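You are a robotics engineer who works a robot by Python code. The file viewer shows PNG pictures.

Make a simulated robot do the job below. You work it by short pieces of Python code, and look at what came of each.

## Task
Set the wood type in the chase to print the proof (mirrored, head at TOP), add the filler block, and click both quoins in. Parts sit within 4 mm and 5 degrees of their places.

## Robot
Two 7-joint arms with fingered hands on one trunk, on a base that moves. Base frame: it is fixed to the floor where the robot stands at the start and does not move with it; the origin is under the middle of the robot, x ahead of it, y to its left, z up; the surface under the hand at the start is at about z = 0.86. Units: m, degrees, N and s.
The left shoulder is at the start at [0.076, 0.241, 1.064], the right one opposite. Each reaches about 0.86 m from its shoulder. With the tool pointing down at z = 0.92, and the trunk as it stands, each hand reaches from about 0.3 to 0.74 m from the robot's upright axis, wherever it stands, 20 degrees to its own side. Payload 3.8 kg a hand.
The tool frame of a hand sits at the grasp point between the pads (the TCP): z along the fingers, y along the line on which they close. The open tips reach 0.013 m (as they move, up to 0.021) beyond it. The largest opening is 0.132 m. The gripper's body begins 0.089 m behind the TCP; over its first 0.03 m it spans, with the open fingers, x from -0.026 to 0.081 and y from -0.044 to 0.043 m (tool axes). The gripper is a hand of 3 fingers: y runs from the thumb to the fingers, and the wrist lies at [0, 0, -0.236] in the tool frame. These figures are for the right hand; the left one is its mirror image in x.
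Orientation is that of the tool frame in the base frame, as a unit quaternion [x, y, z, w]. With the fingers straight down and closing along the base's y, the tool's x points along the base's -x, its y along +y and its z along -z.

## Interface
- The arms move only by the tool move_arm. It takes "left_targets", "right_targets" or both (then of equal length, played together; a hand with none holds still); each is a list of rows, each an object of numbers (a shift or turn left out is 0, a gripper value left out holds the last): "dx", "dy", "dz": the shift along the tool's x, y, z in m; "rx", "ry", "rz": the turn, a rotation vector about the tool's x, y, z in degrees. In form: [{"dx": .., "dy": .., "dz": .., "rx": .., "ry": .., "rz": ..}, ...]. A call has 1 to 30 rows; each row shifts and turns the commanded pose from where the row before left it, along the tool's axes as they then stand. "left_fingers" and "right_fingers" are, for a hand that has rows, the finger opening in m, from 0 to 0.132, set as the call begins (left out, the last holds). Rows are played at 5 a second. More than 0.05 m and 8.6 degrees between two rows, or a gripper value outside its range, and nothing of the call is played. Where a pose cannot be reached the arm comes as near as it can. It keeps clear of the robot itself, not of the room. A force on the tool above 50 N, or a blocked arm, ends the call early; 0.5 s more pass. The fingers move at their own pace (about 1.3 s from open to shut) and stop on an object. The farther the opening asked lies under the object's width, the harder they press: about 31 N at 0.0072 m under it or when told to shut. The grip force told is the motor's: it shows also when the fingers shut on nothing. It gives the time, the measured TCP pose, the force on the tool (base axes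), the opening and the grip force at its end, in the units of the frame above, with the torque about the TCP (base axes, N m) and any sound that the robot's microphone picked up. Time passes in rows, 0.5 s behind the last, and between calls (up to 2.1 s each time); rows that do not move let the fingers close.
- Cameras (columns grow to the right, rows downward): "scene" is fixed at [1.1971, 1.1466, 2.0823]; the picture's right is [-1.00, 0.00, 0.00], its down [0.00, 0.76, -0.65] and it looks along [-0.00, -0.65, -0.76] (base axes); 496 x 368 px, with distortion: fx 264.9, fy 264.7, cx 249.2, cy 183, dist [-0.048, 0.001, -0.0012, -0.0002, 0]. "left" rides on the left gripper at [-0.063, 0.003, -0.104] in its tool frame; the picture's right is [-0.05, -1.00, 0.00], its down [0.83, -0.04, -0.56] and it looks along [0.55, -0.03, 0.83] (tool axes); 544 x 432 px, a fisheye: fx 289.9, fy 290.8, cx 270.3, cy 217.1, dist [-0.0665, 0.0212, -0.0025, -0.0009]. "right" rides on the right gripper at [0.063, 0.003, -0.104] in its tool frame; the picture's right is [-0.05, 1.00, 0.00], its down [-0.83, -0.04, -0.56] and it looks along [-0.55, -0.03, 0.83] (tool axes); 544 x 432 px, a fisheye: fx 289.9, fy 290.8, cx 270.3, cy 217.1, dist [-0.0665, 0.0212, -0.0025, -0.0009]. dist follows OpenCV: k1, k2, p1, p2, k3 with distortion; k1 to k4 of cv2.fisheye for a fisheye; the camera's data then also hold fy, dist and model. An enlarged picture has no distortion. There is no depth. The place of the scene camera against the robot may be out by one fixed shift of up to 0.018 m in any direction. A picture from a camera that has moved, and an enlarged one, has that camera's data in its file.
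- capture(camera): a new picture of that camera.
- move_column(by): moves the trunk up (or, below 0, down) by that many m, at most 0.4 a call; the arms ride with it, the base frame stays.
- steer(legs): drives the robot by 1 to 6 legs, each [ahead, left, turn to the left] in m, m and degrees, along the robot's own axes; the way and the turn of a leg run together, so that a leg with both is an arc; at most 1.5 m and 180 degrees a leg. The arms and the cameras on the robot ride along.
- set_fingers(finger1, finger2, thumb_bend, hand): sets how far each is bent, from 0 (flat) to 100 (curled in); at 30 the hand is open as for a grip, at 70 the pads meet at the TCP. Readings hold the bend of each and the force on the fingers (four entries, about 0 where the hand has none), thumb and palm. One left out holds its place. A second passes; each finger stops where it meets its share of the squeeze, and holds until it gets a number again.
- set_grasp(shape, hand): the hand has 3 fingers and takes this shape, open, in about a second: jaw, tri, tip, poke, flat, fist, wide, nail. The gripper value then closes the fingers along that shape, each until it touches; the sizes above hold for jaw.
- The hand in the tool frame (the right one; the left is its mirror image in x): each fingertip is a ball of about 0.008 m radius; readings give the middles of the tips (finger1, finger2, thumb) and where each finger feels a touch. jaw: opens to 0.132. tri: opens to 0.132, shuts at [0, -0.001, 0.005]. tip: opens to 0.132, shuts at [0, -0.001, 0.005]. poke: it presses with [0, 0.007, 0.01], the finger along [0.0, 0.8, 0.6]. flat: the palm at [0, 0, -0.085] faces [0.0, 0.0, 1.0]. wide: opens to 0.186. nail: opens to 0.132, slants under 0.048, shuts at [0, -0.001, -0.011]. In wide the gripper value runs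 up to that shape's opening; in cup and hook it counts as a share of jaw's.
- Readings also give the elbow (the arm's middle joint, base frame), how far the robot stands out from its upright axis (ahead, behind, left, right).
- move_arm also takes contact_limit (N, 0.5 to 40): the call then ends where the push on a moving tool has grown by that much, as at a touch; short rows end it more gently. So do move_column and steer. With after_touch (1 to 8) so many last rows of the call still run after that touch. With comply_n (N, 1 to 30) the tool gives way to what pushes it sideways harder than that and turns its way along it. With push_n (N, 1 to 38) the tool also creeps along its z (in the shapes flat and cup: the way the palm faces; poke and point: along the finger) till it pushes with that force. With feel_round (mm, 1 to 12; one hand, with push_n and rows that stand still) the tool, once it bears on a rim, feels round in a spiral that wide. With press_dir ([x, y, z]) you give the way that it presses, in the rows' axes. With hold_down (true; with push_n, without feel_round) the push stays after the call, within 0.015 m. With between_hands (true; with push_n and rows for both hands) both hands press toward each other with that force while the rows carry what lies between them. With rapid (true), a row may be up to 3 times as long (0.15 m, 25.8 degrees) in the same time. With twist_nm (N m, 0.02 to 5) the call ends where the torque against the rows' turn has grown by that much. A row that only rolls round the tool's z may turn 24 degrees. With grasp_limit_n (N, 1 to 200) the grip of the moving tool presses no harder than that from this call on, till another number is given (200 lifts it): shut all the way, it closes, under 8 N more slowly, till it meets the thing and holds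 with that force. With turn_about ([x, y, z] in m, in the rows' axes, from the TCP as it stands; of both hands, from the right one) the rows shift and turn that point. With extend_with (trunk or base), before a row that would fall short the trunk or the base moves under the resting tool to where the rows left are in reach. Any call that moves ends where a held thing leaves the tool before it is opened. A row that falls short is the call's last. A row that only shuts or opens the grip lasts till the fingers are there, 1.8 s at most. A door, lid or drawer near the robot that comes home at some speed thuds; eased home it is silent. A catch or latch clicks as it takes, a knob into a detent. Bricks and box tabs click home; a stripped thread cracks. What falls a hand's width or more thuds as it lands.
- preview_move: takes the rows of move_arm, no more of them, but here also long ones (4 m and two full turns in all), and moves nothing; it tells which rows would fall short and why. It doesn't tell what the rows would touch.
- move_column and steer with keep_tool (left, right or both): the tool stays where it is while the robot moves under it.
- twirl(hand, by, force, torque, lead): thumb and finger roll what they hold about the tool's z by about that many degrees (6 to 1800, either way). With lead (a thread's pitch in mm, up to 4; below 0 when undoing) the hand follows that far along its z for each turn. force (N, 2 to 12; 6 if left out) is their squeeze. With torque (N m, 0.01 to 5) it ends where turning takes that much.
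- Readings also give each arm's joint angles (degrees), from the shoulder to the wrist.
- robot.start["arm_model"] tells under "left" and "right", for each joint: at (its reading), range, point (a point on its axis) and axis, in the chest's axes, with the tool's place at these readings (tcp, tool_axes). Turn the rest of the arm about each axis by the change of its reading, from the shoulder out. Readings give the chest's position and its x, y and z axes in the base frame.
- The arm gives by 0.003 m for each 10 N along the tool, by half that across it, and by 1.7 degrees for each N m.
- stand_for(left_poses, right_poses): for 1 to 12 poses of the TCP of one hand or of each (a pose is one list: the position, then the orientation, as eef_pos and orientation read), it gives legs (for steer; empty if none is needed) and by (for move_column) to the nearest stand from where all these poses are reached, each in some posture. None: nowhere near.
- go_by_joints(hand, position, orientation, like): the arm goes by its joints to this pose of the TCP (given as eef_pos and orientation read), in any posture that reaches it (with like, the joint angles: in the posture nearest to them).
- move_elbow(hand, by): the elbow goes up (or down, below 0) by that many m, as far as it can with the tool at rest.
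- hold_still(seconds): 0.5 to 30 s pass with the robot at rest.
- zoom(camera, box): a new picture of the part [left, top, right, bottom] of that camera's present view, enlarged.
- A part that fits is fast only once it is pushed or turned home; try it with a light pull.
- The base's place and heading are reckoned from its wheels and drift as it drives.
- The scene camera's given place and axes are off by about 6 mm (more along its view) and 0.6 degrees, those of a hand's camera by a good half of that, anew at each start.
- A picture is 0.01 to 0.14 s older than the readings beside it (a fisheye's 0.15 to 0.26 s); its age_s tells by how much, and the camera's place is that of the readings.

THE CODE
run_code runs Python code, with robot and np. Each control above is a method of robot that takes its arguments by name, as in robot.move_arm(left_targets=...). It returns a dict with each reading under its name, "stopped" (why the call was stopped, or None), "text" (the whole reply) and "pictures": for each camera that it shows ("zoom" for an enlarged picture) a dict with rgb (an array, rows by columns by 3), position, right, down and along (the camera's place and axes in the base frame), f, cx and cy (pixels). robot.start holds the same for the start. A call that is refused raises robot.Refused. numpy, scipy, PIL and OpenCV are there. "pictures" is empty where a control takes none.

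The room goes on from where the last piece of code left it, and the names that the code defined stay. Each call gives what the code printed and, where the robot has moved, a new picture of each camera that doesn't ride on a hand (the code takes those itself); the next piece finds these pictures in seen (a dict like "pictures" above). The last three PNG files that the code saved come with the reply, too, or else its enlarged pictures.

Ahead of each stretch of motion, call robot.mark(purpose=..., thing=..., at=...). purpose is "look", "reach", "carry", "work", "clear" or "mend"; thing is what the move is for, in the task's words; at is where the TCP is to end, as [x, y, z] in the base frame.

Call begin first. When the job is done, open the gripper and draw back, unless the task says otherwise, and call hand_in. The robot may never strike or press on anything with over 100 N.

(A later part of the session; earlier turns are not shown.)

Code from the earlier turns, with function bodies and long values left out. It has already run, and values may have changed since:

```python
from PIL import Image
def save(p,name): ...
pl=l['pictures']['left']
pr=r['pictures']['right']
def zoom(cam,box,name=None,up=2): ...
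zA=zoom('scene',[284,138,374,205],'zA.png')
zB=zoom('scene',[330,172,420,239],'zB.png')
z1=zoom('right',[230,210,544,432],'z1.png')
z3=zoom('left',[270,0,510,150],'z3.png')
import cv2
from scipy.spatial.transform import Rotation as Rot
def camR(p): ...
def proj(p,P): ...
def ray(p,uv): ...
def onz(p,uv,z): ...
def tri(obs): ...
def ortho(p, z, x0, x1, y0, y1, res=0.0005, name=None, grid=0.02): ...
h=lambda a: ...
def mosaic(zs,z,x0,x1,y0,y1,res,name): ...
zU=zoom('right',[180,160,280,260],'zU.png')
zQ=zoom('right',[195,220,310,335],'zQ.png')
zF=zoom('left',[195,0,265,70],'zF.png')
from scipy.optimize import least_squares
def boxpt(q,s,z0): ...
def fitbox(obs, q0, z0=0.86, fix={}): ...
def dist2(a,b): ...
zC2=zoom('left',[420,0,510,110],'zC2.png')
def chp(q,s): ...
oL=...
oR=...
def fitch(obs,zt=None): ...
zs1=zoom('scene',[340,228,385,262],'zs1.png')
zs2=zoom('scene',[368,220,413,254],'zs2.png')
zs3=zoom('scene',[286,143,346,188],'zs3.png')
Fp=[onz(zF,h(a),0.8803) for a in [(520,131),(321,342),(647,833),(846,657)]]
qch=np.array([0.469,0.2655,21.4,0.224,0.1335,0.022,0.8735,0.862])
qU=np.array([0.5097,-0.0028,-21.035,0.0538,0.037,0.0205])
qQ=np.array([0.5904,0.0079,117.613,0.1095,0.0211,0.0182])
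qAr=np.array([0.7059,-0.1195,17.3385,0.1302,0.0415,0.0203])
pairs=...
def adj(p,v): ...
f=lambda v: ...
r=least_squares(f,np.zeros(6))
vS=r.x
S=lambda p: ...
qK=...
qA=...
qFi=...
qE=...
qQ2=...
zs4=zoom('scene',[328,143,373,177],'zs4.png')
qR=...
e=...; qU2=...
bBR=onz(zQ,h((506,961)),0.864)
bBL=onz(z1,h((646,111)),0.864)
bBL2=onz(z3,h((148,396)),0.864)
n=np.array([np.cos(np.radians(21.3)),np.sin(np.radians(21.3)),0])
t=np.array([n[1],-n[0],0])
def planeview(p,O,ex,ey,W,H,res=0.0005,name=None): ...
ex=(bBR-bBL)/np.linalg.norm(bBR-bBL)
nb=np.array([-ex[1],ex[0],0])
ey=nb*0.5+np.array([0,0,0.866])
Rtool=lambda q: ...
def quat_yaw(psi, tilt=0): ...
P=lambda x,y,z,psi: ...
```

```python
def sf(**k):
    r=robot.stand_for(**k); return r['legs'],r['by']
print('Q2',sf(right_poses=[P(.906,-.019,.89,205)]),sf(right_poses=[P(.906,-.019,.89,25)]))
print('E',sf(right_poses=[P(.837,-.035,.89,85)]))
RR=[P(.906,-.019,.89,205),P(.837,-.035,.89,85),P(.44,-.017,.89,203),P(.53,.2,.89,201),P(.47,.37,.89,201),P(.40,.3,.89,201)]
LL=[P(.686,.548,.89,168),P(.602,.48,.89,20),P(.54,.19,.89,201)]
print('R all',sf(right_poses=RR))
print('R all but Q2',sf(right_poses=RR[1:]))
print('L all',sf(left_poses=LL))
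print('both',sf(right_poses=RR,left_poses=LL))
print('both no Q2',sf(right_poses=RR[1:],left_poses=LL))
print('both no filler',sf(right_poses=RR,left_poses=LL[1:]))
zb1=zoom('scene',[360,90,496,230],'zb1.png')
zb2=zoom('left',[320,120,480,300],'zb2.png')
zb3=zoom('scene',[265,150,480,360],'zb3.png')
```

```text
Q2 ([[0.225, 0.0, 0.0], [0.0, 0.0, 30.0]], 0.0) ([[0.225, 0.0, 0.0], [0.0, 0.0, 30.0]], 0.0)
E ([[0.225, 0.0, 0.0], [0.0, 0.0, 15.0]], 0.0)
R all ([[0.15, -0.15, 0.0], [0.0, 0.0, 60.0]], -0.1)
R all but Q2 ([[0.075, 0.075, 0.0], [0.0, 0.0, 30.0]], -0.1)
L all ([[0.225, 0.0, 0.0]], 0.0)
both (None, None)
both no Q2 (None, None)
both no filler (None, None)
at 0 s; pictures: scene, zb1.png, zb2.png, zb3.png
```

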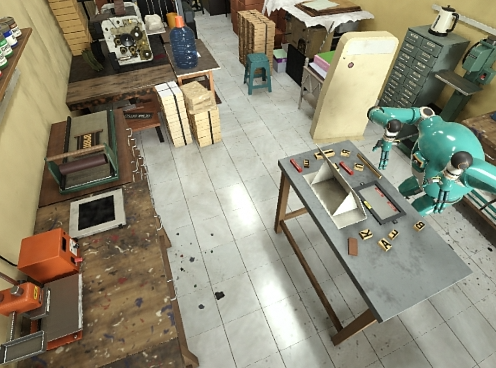

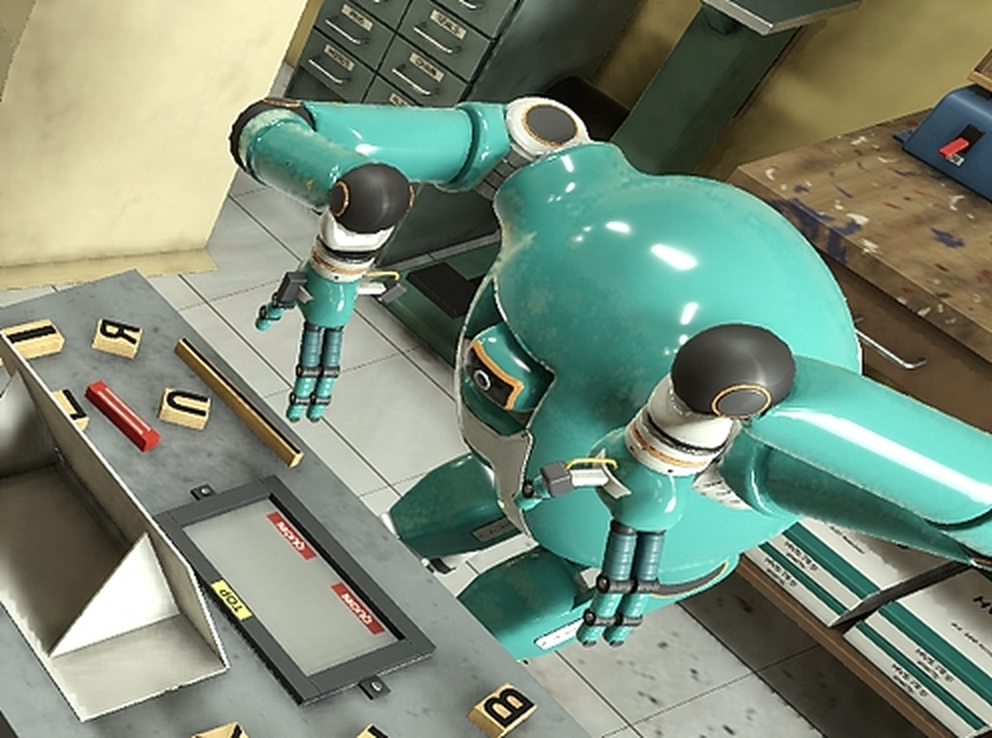

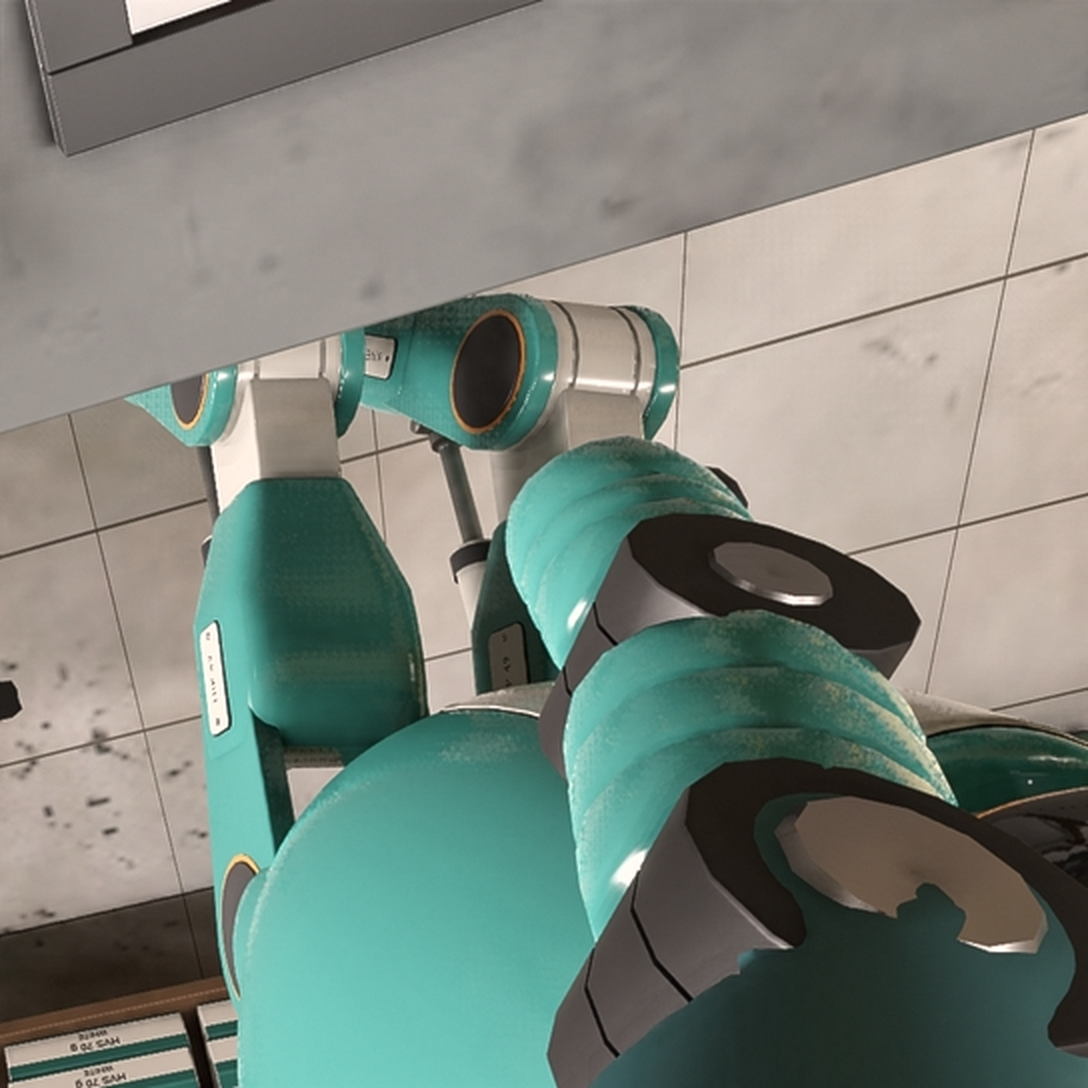

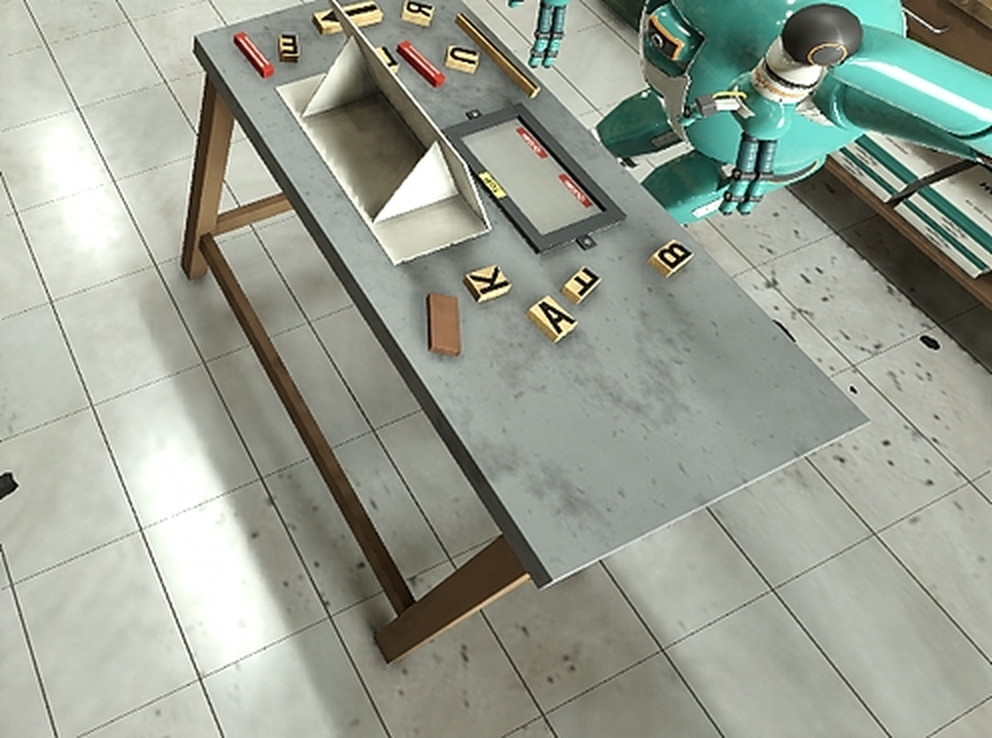

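```python
AM=robot.start['arm_model']
def fk(hand,q,chest):
    m=AM[hand]; R=np.eye(3); T=np.zeros(3); pts=[]
    for i in range(7):
        a=np.array(m['axis'][i]); a=a/np.linalg.norm(a); p=np.array(m['point'][i])
        pts.append(R@p+T)
        Ri=Rot.from_rotvec(a*np.radians(q[i]-m['at'][i])).as_matrix()
        T=R@(p-Ri@p)+T; R=R@Ri
    cp,cR=chest
    tcp=cp+cR@(R@np.array(m['tcp'])+T); Rt=cR@R@np.array(m['tool_axes']).T
    return tcp,Rt,[cp+cR@p for p in pts]
ch0=(np.array(robot.start['chest position']),np.array(robot.start['chest axes']).T)
print(fk('right',AM['right']['at'],ch0)[:2])
def chest_at(vb,ub,hd):
    Rz=Rot.from_euler('z',hd,degrees=True).as_matrix(); return (n*vb+t*ub+Rz@ch0[0],Rz@ch0[1])
def ik(hand,pos,Rt,chest,q0):
    lo,hi=np.array(AM[hand]['range']).T; lo=lo+2; hi=hi-2
    def f(q):
        p,R,_=fk(hand,q,chest); return np.concatenate([(p-pos)*1000,Rot.from_matrix(R@Rt.T).as_rotvec()*300,(q-q0)*0.003])
    r=least_squares(f,np.clip(q0,lo+.1,hi-.1),bounds=(lo,hi),max_nfev=60)
    return r.x,np.linalg.norm(r.fun[:6])
Rpsi=lambda psi,tilt=0:Rtool(quat_yaw(psi,tilt))
vu=lambda v,u,z:n*v+t*u+np.array([0,0,z])
tg={'right':dict(Q2=(.906,-.019,205),E=(.837,-.035,85),L=(.66,0,106),U=(.51,0,-21),R=(.564,-.131,158),rule=(.44,-.017,203),arrow=(.706,-.12,107),Q1=(.59,.008,207),
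   pE=(*vu(.573,-.02,0)[:2],201),pR=(*vu(.573,-.17,0)[:2],201),pq1=(*vu(.477,-.133,0)[:2],201),pq2=(*vu(.477,-.02,0)[:2],201),parrow=(*vu(.51,-.123,0)[:2],201)),
   'left':dict(K=(.602,.48,20),A=(.522,.541,122),Fi=(.686,.548,168),pK=(*vu(.573,.015,0)[:2],201),pA=(*vu(.573,-.13,0)[:2],201),pFi=(*vu(.51,-.01,0)[:2],201))}
import time
t0=time.time()
for vb,ub,hd in [(0.10,0.0,21.3),(0.14,0.0,21.3),(0.18,0.0,21.3)]:
    print('stand',vb,ub,hd); c=chest_at(vb,ub,hd)
    for hand in tg:
        for k,(x,y,psi) in tg[hand].items():
            q,e=ik(hand,np.array([x,y,0.89]),Rpsi(psi),c,np.array(AM[hand]['at']))
            print('  ',hand,k,np.round(q),round(e,1),'elbow',np.round(fk(hand,q,c)[2][3],2))
print(time.time()-t0)
```

```text
(array([0.437 , 0.0413, 0.9875]), array([[-1.    ,  0.0003,  0.0007],
       [ 0.0003,  1.    ,  0.0001],
       [-0.0007,  0.0001, -1.    ]]))
stand 0.1 0.0 21.3
   right Q2 [ 112.   52.  -75.   38.   90.  -89. -170.] 46.6 elbow [ 0.58 -0.15  1.1 ]
   right E [105.  56. -58.  48.  82. -99. -49.] 0.0 elbow [ 0.58 -0.19  1.08]
   right L [  91.   69.  -47.  103.   89. -103.  -30.] 0.0 elbow [ 0.56 -0.27  1.06]
   right U [  84.   67.  -37.  133.   95. -108.  126.] 0.0 elbow [ 0.55 -0.28  1.03]
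   right R [ 90. 105. -58. 131. 103. -83. -86.] 0.0 elbow [ 0.45 -0.4   1.15]
   right rule [  82.   61.  -32.  142.  101. -113.  -85.] 19.2 elbow [ 0.56 -0.26  1.01]
   right arrow [  79.   82.  -38.   98.   90. -101.  -51.] 0.0 elbow [ 0.52 -0.35  1.07]
   right Q1 [  88.   69.  -44.  118.   92. -104. -118.] 0.0 elbow [ 0.56 -0.28  1.05]
   right pE [ 108.   33.  -60.   95.   86. -103.  -97.] 0.0 elbow [ 0.57 -0.06  1.06]
   right pR [ 123.   10.  -70.   63.   90.  -95. -100.] 0.0 elbow [0.5  0.07 1.1 ]
   right pq1 [ 116.   16.  -64.   93.   88. -100.  -79.] 0.0 elbow [0.53 0.03 1.07]
   right pq2 [ 105.   32.  -57.  114.   88. -107.  -78.] 0.0 elbow [ 0.57 -0.06  1.04]
   right parrow [ 115.   19.  -65.   89.   88. -100.  -85.] 0.0 elbow [0.53 0.02 1.08]
   left K [ -60.  145.   90.   81.  -77.   75. -144.] 76.6 elbow [0.21 0.55 1.15]
   left A [-62. 145.  90.  73. -76.  84. -51.] 8.9 elbow [0.21 0.55 1.15]
   left Fi [-62. 145.  90.  72. -77.  69.  -6.] 138.7 elbow [0.21 0.55 1.14]
   left pK [-52. 145.  90. 118. -77.  64.  74.] 144.1 elbow [0.21 0.54 1.18]
   left pA [-55. 145.  90. 109. -76.  76.  65.] 40.7 elbow [0.21 0.54 1.17]
   left pFi [-51. 145.  90. 124. -76.  67.  80.] 108.7 elbow [0.21 0.54 1.18]
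stand 0.14 0.0 21.3
   right Q2 [ 111.   55.  -72.   43.   90.  -92. -170.] 19.7 elbow [ 0.62 -0.16  1.1 ]
   right E [  99.   64.  -54.   66.   84. -100.  -40.] 0.0 elbow [ 0.61 -0.22  1.08]
   right L [  86.   72.  -42.  113.   91. -104.  -25.] 0.0 elbow [ 0.59 -0.28  1.05]
   right U [  81.   66.  -33.  141.   98. -110.  133.] 0.0 elbow [ 0.59 -0.27  1.02]
   right R [100. 112. -70. 139. 104. -80. -85.] 0.0 elbow [ 0.45 -0.41  1.17]
   right rule [  84.   60.  -34.  142.  105. -113.  -81.] 49.5 elbow [ 0.6  -0.23  1.01]
   right arrow [  71.   87.  -31.  107.   93. -100.  -47.] 0.0 elbow [ 0.53 -0.36  1.08]
   right Q1 [  84.   71.  -39.  126.   94. -105. -112.] 0.0 elbow [ 0.59 -0.28  1.05]
   right pE [ 107.   34.  -58.  103.   87. -105.  -89.] 0.0 elbow [ 0.61 -0.05  1.05]
   right pR [120.  11. -67.  73.  88. -97. -92.] 0.0 elbow [0.54 0.08 1.09]
   right pq1 [ 115.   15.  -64.   99.   89. -101.  -71.] 0.0 elbow [0.56 0.05 1.07]
   right pq2 [ 105.   31.  -57.  120.   90. -107.  -69.] 0.0 elbow [ 0.6  -0.04  1.04]
   right parrow [ 114.   17.  -63.   96.   87. -102.  -77.] 0.0 elbow [0.57 0.04 1.07]
   left K [ -60.  145.   90.   85.  -76.   78. -141.] 50.1 elbow [0.25 0.56 1.15]
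   left A [-41. 143.  59.  84. -61.  73. -50.] 0.0 elbow [0.23 0.55 1.2 ]
   left Fi [-62. 145.  90.  74. -77.  72.  -4.] 109.2 elbow [0.25 0.56 1.15]
   left pK [-51. 145.  90. 122. -76.  65.  78.] 133.1 elbow [0.25 0.55 1.18]
   left pA [-54. 145.  90. 115. -76.  77.  70.] 26.0 elbow [0.25 0.56 1.17]
   left pFi [-49. 145.  90. 129. -75.  67.  85.] 101.4 elbow [0.25 0.55 1.19]
stand 0.18 0.0 21.3
   right Q2 [ 105.   59.  -60.   52.   85.  -98. -168.] 0.0 elbow [ 0.65 -0.17  1.09]
   right E [  93.   70.  -50.   80.   86. -101.  -33.] 0.0 elbow [ 0.63 -0.25  1.07]
   right L [  83.   76.  -40.  122.   94. -103.  -20.] 0.0 elbow [ 0.61 -0.29  1.06]
   right U [  80.   63.  -31.  142.  102. -113.  137.] 27.2 elbow [ 0.63 -0.24  1.01]
   right R [  35.  145.  -19.  142.  126.  -48. -103.] 6.4 elbow [ 0.42 -0.31  1.32]
   right rule [  88.   57.  -37.  142.  110. -113.  -75.] 79.5 elbow [ 0.64 -0.19  1.02]
   right arrow [ 65.  96. -29. 116.  98. -93. -45.] 0.0 elbow [ 0.54 -0.37  1.1 ]
   right Q1 [  80.   71.  -33.  134.   96. -108. -106.] 0.0 elbow [ 0.62 -0.27  1.03]
   right pE [ 106.   33.  -58.  111.   88. -106.  -81.] 0.0 elbow [ 0.64 -0.04  1.05]
   right pR [119.  11. -67.  82.  89. -98. -84.] 0.0 elbow [0.58 0.09 1.09]
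   right pq1 [ 117.   14.  -65.  105.   91. -100.  -64.] 0.0 elbow [0.59 0.08 1.08]
   right pq2 [ 105.   28.  -57.  126.   91. -108.  -61.] 0.0 elbow [ 0.64 -0.01  1.03]
   right parrow [ 114.   16.  -63.  103.   89. -102.  -70.] 0.0 elbow [0.6  0.06 1.07]
   left K [ -59.  145.   90.   89.  -76.   80. -137.] 24.7 elbow [0.29 0.58 1.16]
   left A [-25. 142.  41.  96. -56.  65. -48.] 0.0 elbow [0.24 0.56 1.24]
   left Fi [-61. 145.  90.  76. -77.  75.  -2.] 80.3 elbow [0.29 0.58 1.15]
   left pK [-50. 145.  90. 127. -75.  65.  83.] 124.6 elbow [0.28 0.57 1.19]
   left pA [-53. 145.  90. 121. -76.  77.  77.] 14.4 elbow [0.29 0.57 1.18]
   left pFi [-47. 145.  90. 134. -74.  66.  90.] 96.8 elbow [0.28 0.56 1.2 ]
7.924220323562622
at 0 s; pictures: none, as the robot has not moved
```

```python
st={'left':(np.array(robot.start['left_eef_pos']),Rtool(robot.start['left_orientation'])),'right':(np.array(robot.start['right_eef_pos']),Rtool(robot.start['right_orientation']))}
def row_between(p0,R0,p1,R1):
    d=R0.T@(p1-p0); r=Rot.from_matrix(R0.T@R1).as_rotvec(degrees=True)
    return dict(dx=float(d[0]),dy=float(d[1]),dz=float(d[2]),rx=float(r[0]),ry=float(r[1]),rz=float(r[2]))
def pv(hand,pos,psi):
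    p0,R0=st[hand]
    r=robot.preview_move(**{hand+'_targets':[row_between(p0,R0,np.array(pos),Rpsi(psi))]})
    return r['text'].replace('\n',' | ')
for x in (0.68,0.72,0.76,0.80,0.85): print(x,pv('right',[x,-0.3,0.88],150))
for x in (0.36,0.32,0.29,0.26): print(x,pv('right',[x,0.08,0.885],180))
for x in (0.33,0.30,0.27): print('rule',x,pv('right',[x,-0.2,0.875],180))
for pos,psi in [([0.63,0.23,0.88],178),([0.57,0.31,0.88],101),([0.46,-0.015,0.885],0),([0.46,0.13,0.885],180),([0.66,0.26,0.88],147),([0.34,0.0,0.885],180)]: print('left',pos,psi,pv('left',pos,psi))
```

```text
0.68 every row is in reach | right fingertips at the last pose, as now bent (base frame): [[0.61, -0.273, 0.873], [0.622, -0.253, 0.873], [0.745, -0.337, 0.874]]
0.72 right hand would fall short: row 1 (row 1: the arm is stretched; short by 0.018 m and 2.0 degrees; no clear posture reaches the last pose from here; it does with the base 0.1 m ahead and 0.0 to the left; it does with the tool turned by [4.0, -14.0, 0.0] degrees about the base axes; with extend_with the robot looks for a place from which the rows are in reach) | right fingertips at the last pose, as now bent (base frame): [[0.65, -0.273, 0.873], [0.662, -0.252, 0.873], [0.785, -0.337, 0.874]]
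0.76 right hand would fall short: row 1 (row 1: the arm is stretched; short by 0.073 m and 9.0 degrees; no clear posture reaches the last pose from here; it does with the base 0.1 m ahead and 0.0 to the left; it does with the tool turned by [-15.0, -26.0, 0.0] degrees about the base axes; with extend_with the robot looks for a place from which the rows are in reach) | right fingertips at the last pose, as now bent (base frame): [[0.69, -0.273, 0.873], [0.702, -0.252, 0.873], [0.825, -0.337, 0.874]]
0.8 right hand would fall short: row 1 (row 1: the arm is stretched; short by 0.128 m and 15.0 degrees; no clear posture reaches the last pose from here; it does with the base 0.2 m ahead and 0.0 to the left; with extend_with the robot looks for a place from which the rows are in reach) | right fingertips at the last pose, as now bent (base frame): [[0.73, -0.273, 0.873], [0.742, -0.252, 0.873], [0.865, -0.337, 0.874]]
0.85 right hand would fall short: row 1 (row 1: the arm is stretched; short by 0.192 m and 21.0 degrees; no clear posture reaches the last pose from here; it does with the base 0.2 m ahead and 0.0 to the left; with extend_with the robot looks for a place from which the rows are in reach) | right fingertips at the last pose, as now bent (base frame): [[0.78, -0.273, 0.873], [0.792, -0.252, 0.873], [0.915, -0.337, 0.874]]
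0.36 every row is in reach | right fingertips at the last pose, as now bent (base frame): [[0.285, 0.068, 0.879], [0.285, 0.092, 0.879], [0.434, 0.08, 0.88]]
0.32 every row is in reach | right fingertips at the last pose, as now bent (base frame): [[0.245, 0.067, 0.879], [0.245, 0.091, 0.879], [0.394, 0.08, 0.88]]
0.29 every row is in reach | right fingertips at the last pose, as now bent (base frame): [[0.215, 0.067, 0.879], [0.215, 0.091, 0.879], [0.364, 0.08, 0.88]]
0.26 every row is in reach | right fingertips at the last pose, as now bent (base frame): [[0.185, 0.067, 0.879], [0.185, 0.091, 0.879], [0.334, 0.08, 0.88]]
rule 0.33 every row is in reach | right fingertips at the last pose, as now bent (base frame): [[0.256, -0.213, 0.868], [0.256, -0.189, 0.868], [0.405, -0.2, 0.869]]
rule 0.3 right hand would fall short: row 1 (row 1: joint 4, 6 at its end (1 is at the shoulder); short by 0.037 m and 11.0 degrees; another posture of the arm reaches the last pose; with extend_with the robot looks for a place from which the rows are in reach) | right fingertips at the last pose, as now bent (base frame): [[0.226, -0.213, 0.868], [0.226, -0.189, 0.868], [0.375, -0.2, 0.869]]
rule 0.27 right hand would fall short: row 1 (row 1: joint 4, 6 at its end (1 is at the shoulder); short by 0.073 m and 20.0 degrees; the last pose is in reach with the trunk moved by 0.1 m; with extend_with the robot looks for a place from which the rows are in reach) | right fingertips at the last pose, as now bent (base frame): [[0.196, -0.213, 0.868], [0.196, -0.189, 0.868], [0.345, -0.2, 0.869]]
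left [0.63, 0.23, 0.88] 178 left hand would fall short: row 1 (row 1: joint 2 at its end (1 is at the shoulder); short by 0.103 m and 22.0 degrees; another posture of the arm reaches the last pose; with extend_with the robot looks for a place from which the rows are in reach) | left fingertips at the last pose, as now bent (base frame): [[0.559, 0.245, 0.876], [0.558, 0.221, 0.876], [0.707, 0.228, 0.877]]
left [0.57, 0.31, 0.88] 101 every row is in reach | left fingertips at the last pose, as now bent (base frame): [[0.569, 0.385, 0.876], [0.546, 0.381, 0.876], [0.586, 0.237, 0.877]]
left [0.46, -0.015, 0.885] 0 left hand would fall short: row 1 (row 1: joint 2 at its end (1 is at the shoulder); short by 0.186 m and 33.0 degrees; the last pose is in reach with the trunk moved by 0.1 m; with extend_with the robot looks for a place from which the rows are in reach) | left fingertips at the last pose, as now bent (base frame): [[0.537, -0.027, 0.881], [0.537, -0.003, 0.881], [0.388, -0.015, 0.881]]
left [0.46, 0.13, 0.885] 180 left hand would fall short: row 1 (row 1: joint 2 at its end (1 is at the shoulder); short by 0.043 m and 9.0 degrees; another posture of the arm reaches the last pose; with extend_with the robot looks for a place from which the rows are in reach) | left fingertips at the last pose, as now bent (base frame): [[0.388, 0.142, 0.88], [0.388, 0.118, 0.88], [0.537, 0.13, 0.882]]
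left [0.66, 0.26, 0.88] 147 left hand would fall short: row 1 (row 1: joint 2 at its end (1 is at the shoulder); short by 0.122 m and 17.0 degrees; another posture of the arm reaches the last pose; with extend_with the robot looks for a place from which the rows are in reach) | left fingertips at the last pose, as now bent (base frame): [[0.606, 0.311, 0.876], [0.593, 0.291, 0.876], [0.725, 0.22, 0.877]]
left [0.34, 0.0, 0.885] 180 left hand would fall short: row 1 (row 1: joint 2 at its end (1 is at the shoulder); short by 0.137 m and 24.0 degrees; the last pose is in reach with the trunk moved by -0.05 m; with extend_with the robot looks for a place from which the rows are in reach) | left fingertips at the last pose, as now bent (base frame): [[0.269, 0.012, 0.88], [0.269, -0.012, 0.88], [0.418, 0.0, 0.881]]
at 0 s; pictures: scene
```

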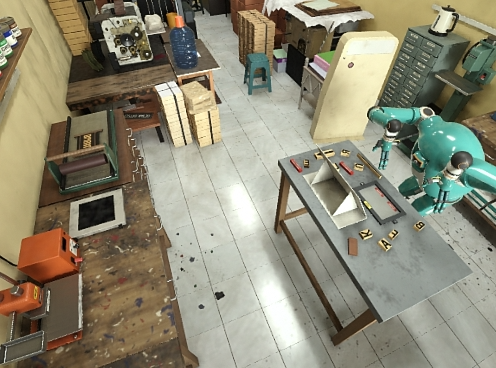

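```python
def ony(p,uv,y):
    d=ray(p,uv); return p['position']+d*(y-p['position'][1])/d[1]
print('scene sil',[np.round(ony(S(zb1),h(a),0),3).tolist() for a in [(457,380),(459,430),(480,480),(505,515),(530,545),(560,562),(481,379)]])
print('left sil',[np.round(ony(zb2,h(a),0),3).tolist() for a in [(380,738),(440,708),(500,690),(550,683),(900,690),(1000,708),(1080,735)]])
print('knee',np.round(ony(zb2,h((600,303)),-0.09),3), np.round(ony(zb2,h((490,370)),-0.04),3))
print('edge',[ (onz(zb2,h(a),0.86)@n) for a in [(0,432),(1087,113)]])
rng=np.random.default_rng(0)
c=chest_at(0.10,0.03,21.3)
lo,hi=np.array(AM['left']['range']).T
for i in range(14):
    q,e=ik('left',np.array([.602,.48,0.97]),Rpsi(199.5),c,lo+(hi-lo)*rng.random(7))
    if e<1: print(np.round(q),'elbow',np.round(fk('left',q,c)[2][3],2))
```

```text
scene sil [[0.192, 0.0, 0.922], [0.148, 0.0, 0.832], [0.074, 0.0, 0.734], [0.004, 0.0, 0.66], [-0.065, 0.0, 0.593], [-0.129, 0.0, 0.553], [0.164, 0.0, 0.923]]
left sil [[-0.132, 0.0, 0.54], [-0.067, 0.0, 0.589], [-0.017, 0.0, 0.633], [0.015, 0.0, 0.668], [0.146, 0.0, 0.841], [0.165, 0.0, 0.876], [0.176, 0.0, 0.903]]
knee [ 0.151 -0.09   0.446] [ 0.1  -0.04  0.44]
edge [np.float64(0.36053836491626434), np.float64(0.3618232086786902)]
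[ 107.   53.  -45.   62. -102.  113.   28.] elbow [0.32 0.49 1.1 ]
[ 107.   53.  -45.   62.   78. -113. -152.] elbow [0.32 0.49 1.1 ]
[131.   1.  97.  62.  89. 104. -38.] elbow [0.42 0.25 1.13]
[121.  60. -77.  62. -80.  99.  28.] elbow [0.31 0.5  1.16]
[127.  60. -89.  62. -73.  94.  27.] elbow [0.3  0.49 1.18]
at 0 s; pictures: none, as the robot has not moved
```

```python
def sphere_outline(p,C,r,N=60):
    d=C-p['position']; D=np.linalg.norm(d); d=d/D; a=np.cross(d,[0.3,0.5,0.8]); a/=np.linalg.norm(a); b=np.cross(d,a)
    th=np.linspace(0,2*np.pi,N); s=r/D; c=np.sqrt(1-s*s)
    return proj(p,p['position']+(d*c+s*(np.cos(th)[:,None]*a+np.sin(th)[:,None]*b)))
def tipview(hand,rd,pic,cal=lambda p:p):
    p0=np.array(rd[hand+'_eef_pos']); R0=Rtool(rd[hand+'_orientation']); out=[]
    tips=[p0+R0@np.array(x) for x in rd[hand+'_fingertips']]
    for C in (tips[0],tips[2]):
        u,v=proj(pic,C); z=robot.zoom(camera=hand,box=[int(u-35),int(v-35),int(u+35),int(v+35)])['pictures']['zoom']; im=z['rgb'].copy()
        for T in tips:
            cv2.polylines(im,[np.int32(sphere_outline(cal(z),T,0.008)*8)],True,(255,0,0),1,cv2.LINE_AA,3)
        out.append((z,im))
    return out
tl=tipview('left',robot.start,pl); tr=tipview('right',robot.start,pr)
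Image.fromarray(np.vstack([np.hstack([a[1] for a in tl]),np.hstack([a[1] for a in tr])])).save('tips.png')
```

```text
at 0 s; pictures: tips.png
```

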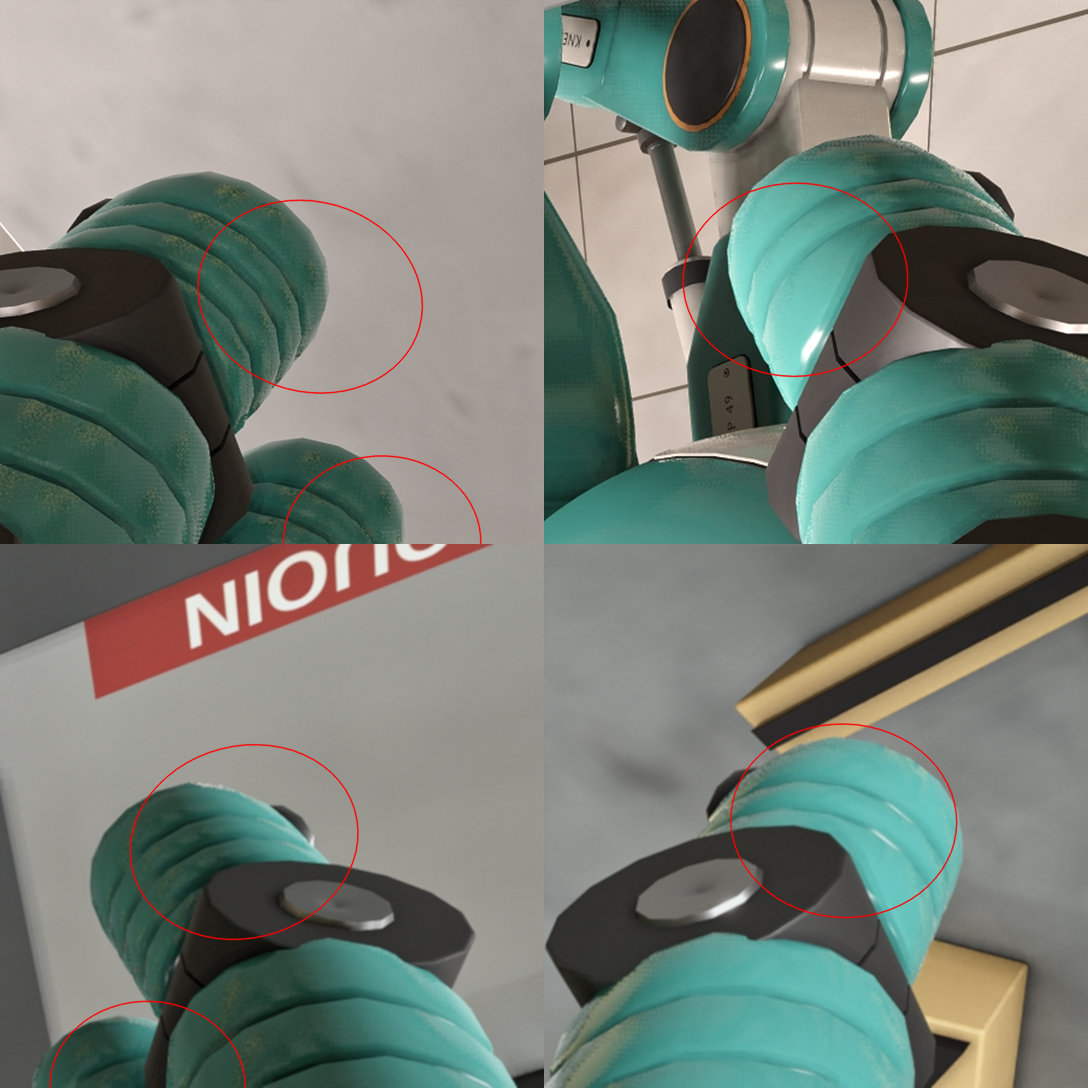

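```python
CAL={'left':np.zeros(6),'right':np.zeros(6)}
def calv(p,v):
    R=camR(p); R2=R@Rot.from_rotvec(v[3:]).as_matrix(); q=dict(p); q['position']=p['position']+R@v[:3]
    q['right'],q['down'],q['along']=R2.T
    return q
def tipsW(hand,rd):
    p0=np.array(rd[hand+'_eef_pos']); R0=Rtool(rd[hand+'_orientation']); s=1 if hand=='right' else -1
    return [p0+R0@np.array(x) for x in ([0.012*s,0.074,0.0047],[-0.012*s,0.074,0.0047],[0,-0.0753,0.004])]
TL=tipsW('left',robot.start); TR=tipsW('right',robot.start)
SIL=[]
SIL+=[('left',tl[0][0],a,TL[0]) for a in [(160,178),(205,172),(250,181),(290,205),(315,238),(327,275),(323,310)]]
SIL+=[('left',tl[0][0],a,TL[1]) for a in [(270,445),(305,438),(345,445),(380,468),(400,500)]]
SIL+=[('left',tl[1][0],(a[0]-544,a[1]),TL[2]) for a in [(729,245),(735,205),(760,170),(800,147),(850,135),(900,142),(735,290)]]
SIL+=[('right',tr[0][0],(a[0],a[1]-544),TR[0]) for a in [(91,880),(97,840),(120,810),(155,790),(190,782),(230,790),(100,920)]]
SIL+=[('right',tr[0][0],(a[0],a[1]-544),TR[1]) for a in [(40,1065),(60,1035),(90,1020),(125,1016)]]
SIL+=[('right',tr[1][0],(a[0]-544,a[1]-544),TR[2]) for a in [(962,850),(958,810),(935,775),(900,750),(860,738),(820,741),(955,885)]]
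oU=[('right',zU,a,s) for a,s in [((343,247),(-1,-1,1)),((801,374),(-1,1,1)),((224,772),(1,-1,1)),((634,875),(1,1,1)),((391,137),(-1,-1,0)),((813,259),(-1,1,0))]]+[('left',zC2,a,s) for a,s in [((657,826),(-1,1,0)),((720,816),(-1,1,1)),((890,646),(1,1,1)),((938,701),(1,-1,1)),((812,666),(1,1,0)),((698,867),(-1,-1,0))]]
oQ=[('right',zQ,a,s) for a,s in [((857,255),(1,1,1)),((946,376),(1,-1,1)),((84,600),(-1,1,1)),((187,699),(-1,-1,1)),((851,155),(1,1,0)),((935,272),(1,-1,0)),((113,493),(-1,1,0))]]+[('left',zC2,a,s) for a,s in [((733,603),(1,1,0)),((801,580),(1,1,1)),((829,493),(1,-1,1)),((756,524),(1,-1,0))]]
def res0(x,rad=None):
    c={'left':x[0:6],'right':x[6:12]}; q=x[12:20]; z0=x[20]; r=[]
    for hd,ob in (('left',oL),('right',oR)):
        for p,uv,s in ob:
            pp=calv(p,c[hd]); Pw=chp(q,s); r+=list(np.cross(Pw-pp['position'],ray(pp,h(uv)))/0.0003)
    for ob,qq in ((oU,x[21:27]),(oQ,x[27:33])):
        for hd,p,uv,s in ob:
            pp=calv(p,c[hd]); Pw=boxpt(qq,s,z0); r+=list(np.cross(Pw-pp['position'],ray(pp,h(uv)))/0.0004)
    for hd,p,uv,C in SIL:
        pp=calv(p,c[hd]); r.append((np.linalg.norm(np.cross(C-pp['position'],ray(pp,uv)))-x[33])/0.0008)
    for hd in c: r+=list(c[hd]/np.array([.004,.004,.007,.006,.006,.006]))
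    r.append((x[33]-0.008)/0.0005)
    return np.array(r)
x0=np.concatenate([np.zeros(12),qch,[0.86],qU,qQ,[0.008]]); sc=np.ones(34); sc[[14,23,29]]=1000
r=least_squares(res0,x0,x_scale=sc,loss='soft_l1'); x=r.x
sd=np.sqrt(np.diag(np.linalg.inv(r.jac.T@r.jac)))
print('L',x[:6],sd[:6]);print('R',x[6:12],sd[6:12]);print('chase',x[12:20],sd[12:20]);print('z0',x[20],sd[20]);print('U',x[21:27]);print('Q',x[27:33],'rad',x[33]); print(np.sqrt(np.mean(r.fun**2)), np.round(r.fun[-13-len(SIL):-13],1))
```

```text
L [0.0009 0.0018 0.0096 0.004  0.0053 0.0087] [0.0005 0.0006 0.0008 0.0025 0.002  0.002 ]
R [ 0.0007 -0.0015 -0.0035  0.0011  0.0032 -0.0016] [0.0004 0.0006 0.0009 0.0029 0.002  0.0019]
chase [ 0.4622  0.2653 21.2787  0.2194  0.1303  0.0216  0.8787  0.8681] [0.0006 0.0004 0.1263 0.0004 0.0004 0.0002 0.0011 0.0014]
z0 0.8647720369966457 0.0013427615742541358
U [  0.5046  -0.0005 -21.0357   0.0527   0.0363   0.0205]
Q [  0.5844   0.0103 117.6997   0.1079   0.021    0.0181] rad 0.007847768274198355
0.931886121331481 [-0.9 -0.6 -0.4 -0.3 -0.3 -0.2 -0.1 -0.2  0.2  0.4  0.2 -0.1 -0.5 -0.1  0.2  0.3  0.7  0.9 -0.1 -0.3  0.  -0.  -0.3 -0.4 -0.8  0.1 -0.3  0.2  0.2  0.1 -0.1
 -0.1 -0.1  0.2  0.7  0.9  0.5]
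at 0 s; pictures: none, as the robot has not moved
```

```python
CAL={'left':x[:6].copy(),'right':x[6:12].copy()}
cur={}
def upd(r):
    global rd
    rd=r
    for hd in ('left','right'):
        if hd+'_eef_pos' in r: cur[hd]=(np.array(r[hd+'_eef_pos']),Rtool(r[hd+'_orientation']))
    return r
def brief(r,hands=('left','right')):
    print('t',r['time'],'stopped:',r['stopped'])
    for hd in hands:
        p,R=cur[hd]; psi=np.degrees(np.arctan2(R[1,1],R[0,1]))%360
        print(' ',hd,p,'vu',np.round([p@n,p@t],4),'psi %.2f'%psi,'zaxis',np.round(R[:2,2],4),'F',r[hd+'_contact_force'],'gap',r[hd+'_finger_gap'],'grip',r[hd+'_finger_force'],'q',r[hd+'_joint angles'])
    for ln in r['text'].split('\n'):
        if ':' not in ln or not any(ln.startswith(k) for k in ('time','left_','right_','trunk','robot x','stands','chest')): print('  >',ln)
robot.mark(purpose='reach',thing='wood type on the table',at=[0.50,0.215,0.989])
r=upd(robot.steer(legs=[[0.102,0.0,21.3]])); print(r['text'])
pr1=robot.capture(camera='right')['pictures']['right']; pl1=robot.capture(camera='left')['pictures']['left']
save(pr1,'r1.png'); save(pl1,'l1.png')
```

```text
time: 1.9
left_eef_pos: [0.2806, 0.5585, 1.1275]
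left_orientation: [-0.186, 0.983, 0.0, 0.0]
left_contact_force: [-0.5, 0.8, 0.2]
left_ft_torque: [0.0, -0.01, 0.02]
left_finger_gap: 0.132
left_finger_force: 0.1
left_shape: jaw
left_bend: [30.0, 30.0, 30.0]
left_finger forces: [0.1, 0.0, 0.0, 0.2, 0.0, 0.1]
left_fingertips: [[-0.0123, 0.0739, 0.0049], [0.012, 0.0741, 0.0043], [0.0006, -0.0758, 0.0041]]
left_joint angles: [49.8, 128.8, -1.1, 95.5, -50.8, 106.9, -72.2]
left_elbow: [0.0059, 0.516, 1.2612]
right_eef_pos: [0.4898, 0.2164, 0.9874]
right_orientation: [-0.186, 0.982, 0.0, 0.0]
right_contact_force: [-0.2, -0.3, -0.8]
right_ft_torque: [-0.02, -0.03, 0.0]
right_finger_gap: 0.1317
right_finger_force: 0.1
right_shape: jaw
right_bend: [30.0, 30.0, 30.0]
right_finger forces: [0.0, 0.1, 0.0, 0.1, 0.1, 0.1]
right_fingertips: [[0.0123, 0.0743, 0.004], [-0.013, 0.0737, 0.0053], [0.0, -0.0754, 0.0036]]
right_joint angles: [116.7, 29.8, -51.8, 93.9, 94.0, -112.8, 0.6]
right_elbow: [0.5647, -0.0465, 1.1062]
trunk travel left (down, up): [-0.375, 0.107]
robot x, y, heading: [0.0988, 0.0166, 21.5]
stands out: [0.491, 0.28, 0.573, 0.311]
chest position: [0.1351, 0.0333, 1.0734]
chest axes: [[0.8308, 0.3266, -0.4506], [-0.3659, 0.9307, 0.0], [0.4193, 0.1649, 0.8927]]
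at 2 s; pictures: scene, r1.png, l1.png
```

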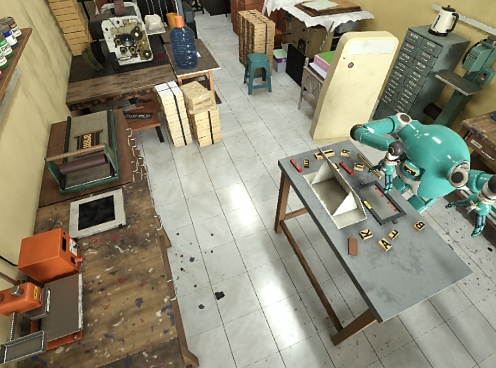

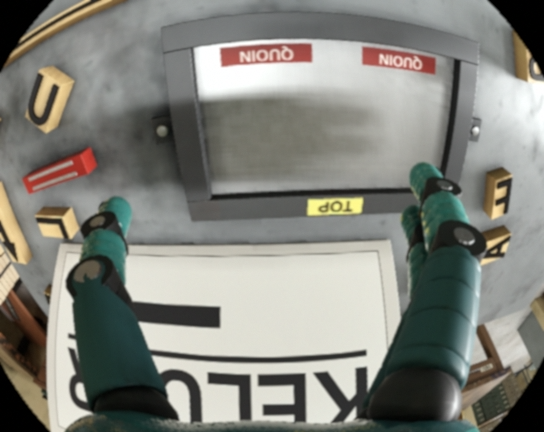

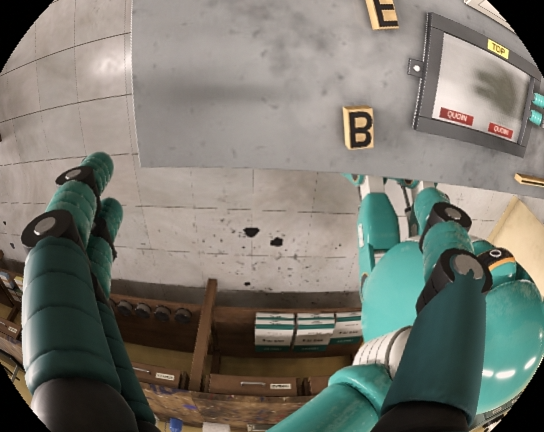

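```python
rd1=rd
c1=zoom('right',[140,10,340,230],'c1.png'); c2=zoom('right',[320,10,500,230],'c2.png'); c3=zoom('left',[400,5,544,165],'c3.png')
```

```text
at 2 s; pictures: c1.png, c2.png, c3.png
```

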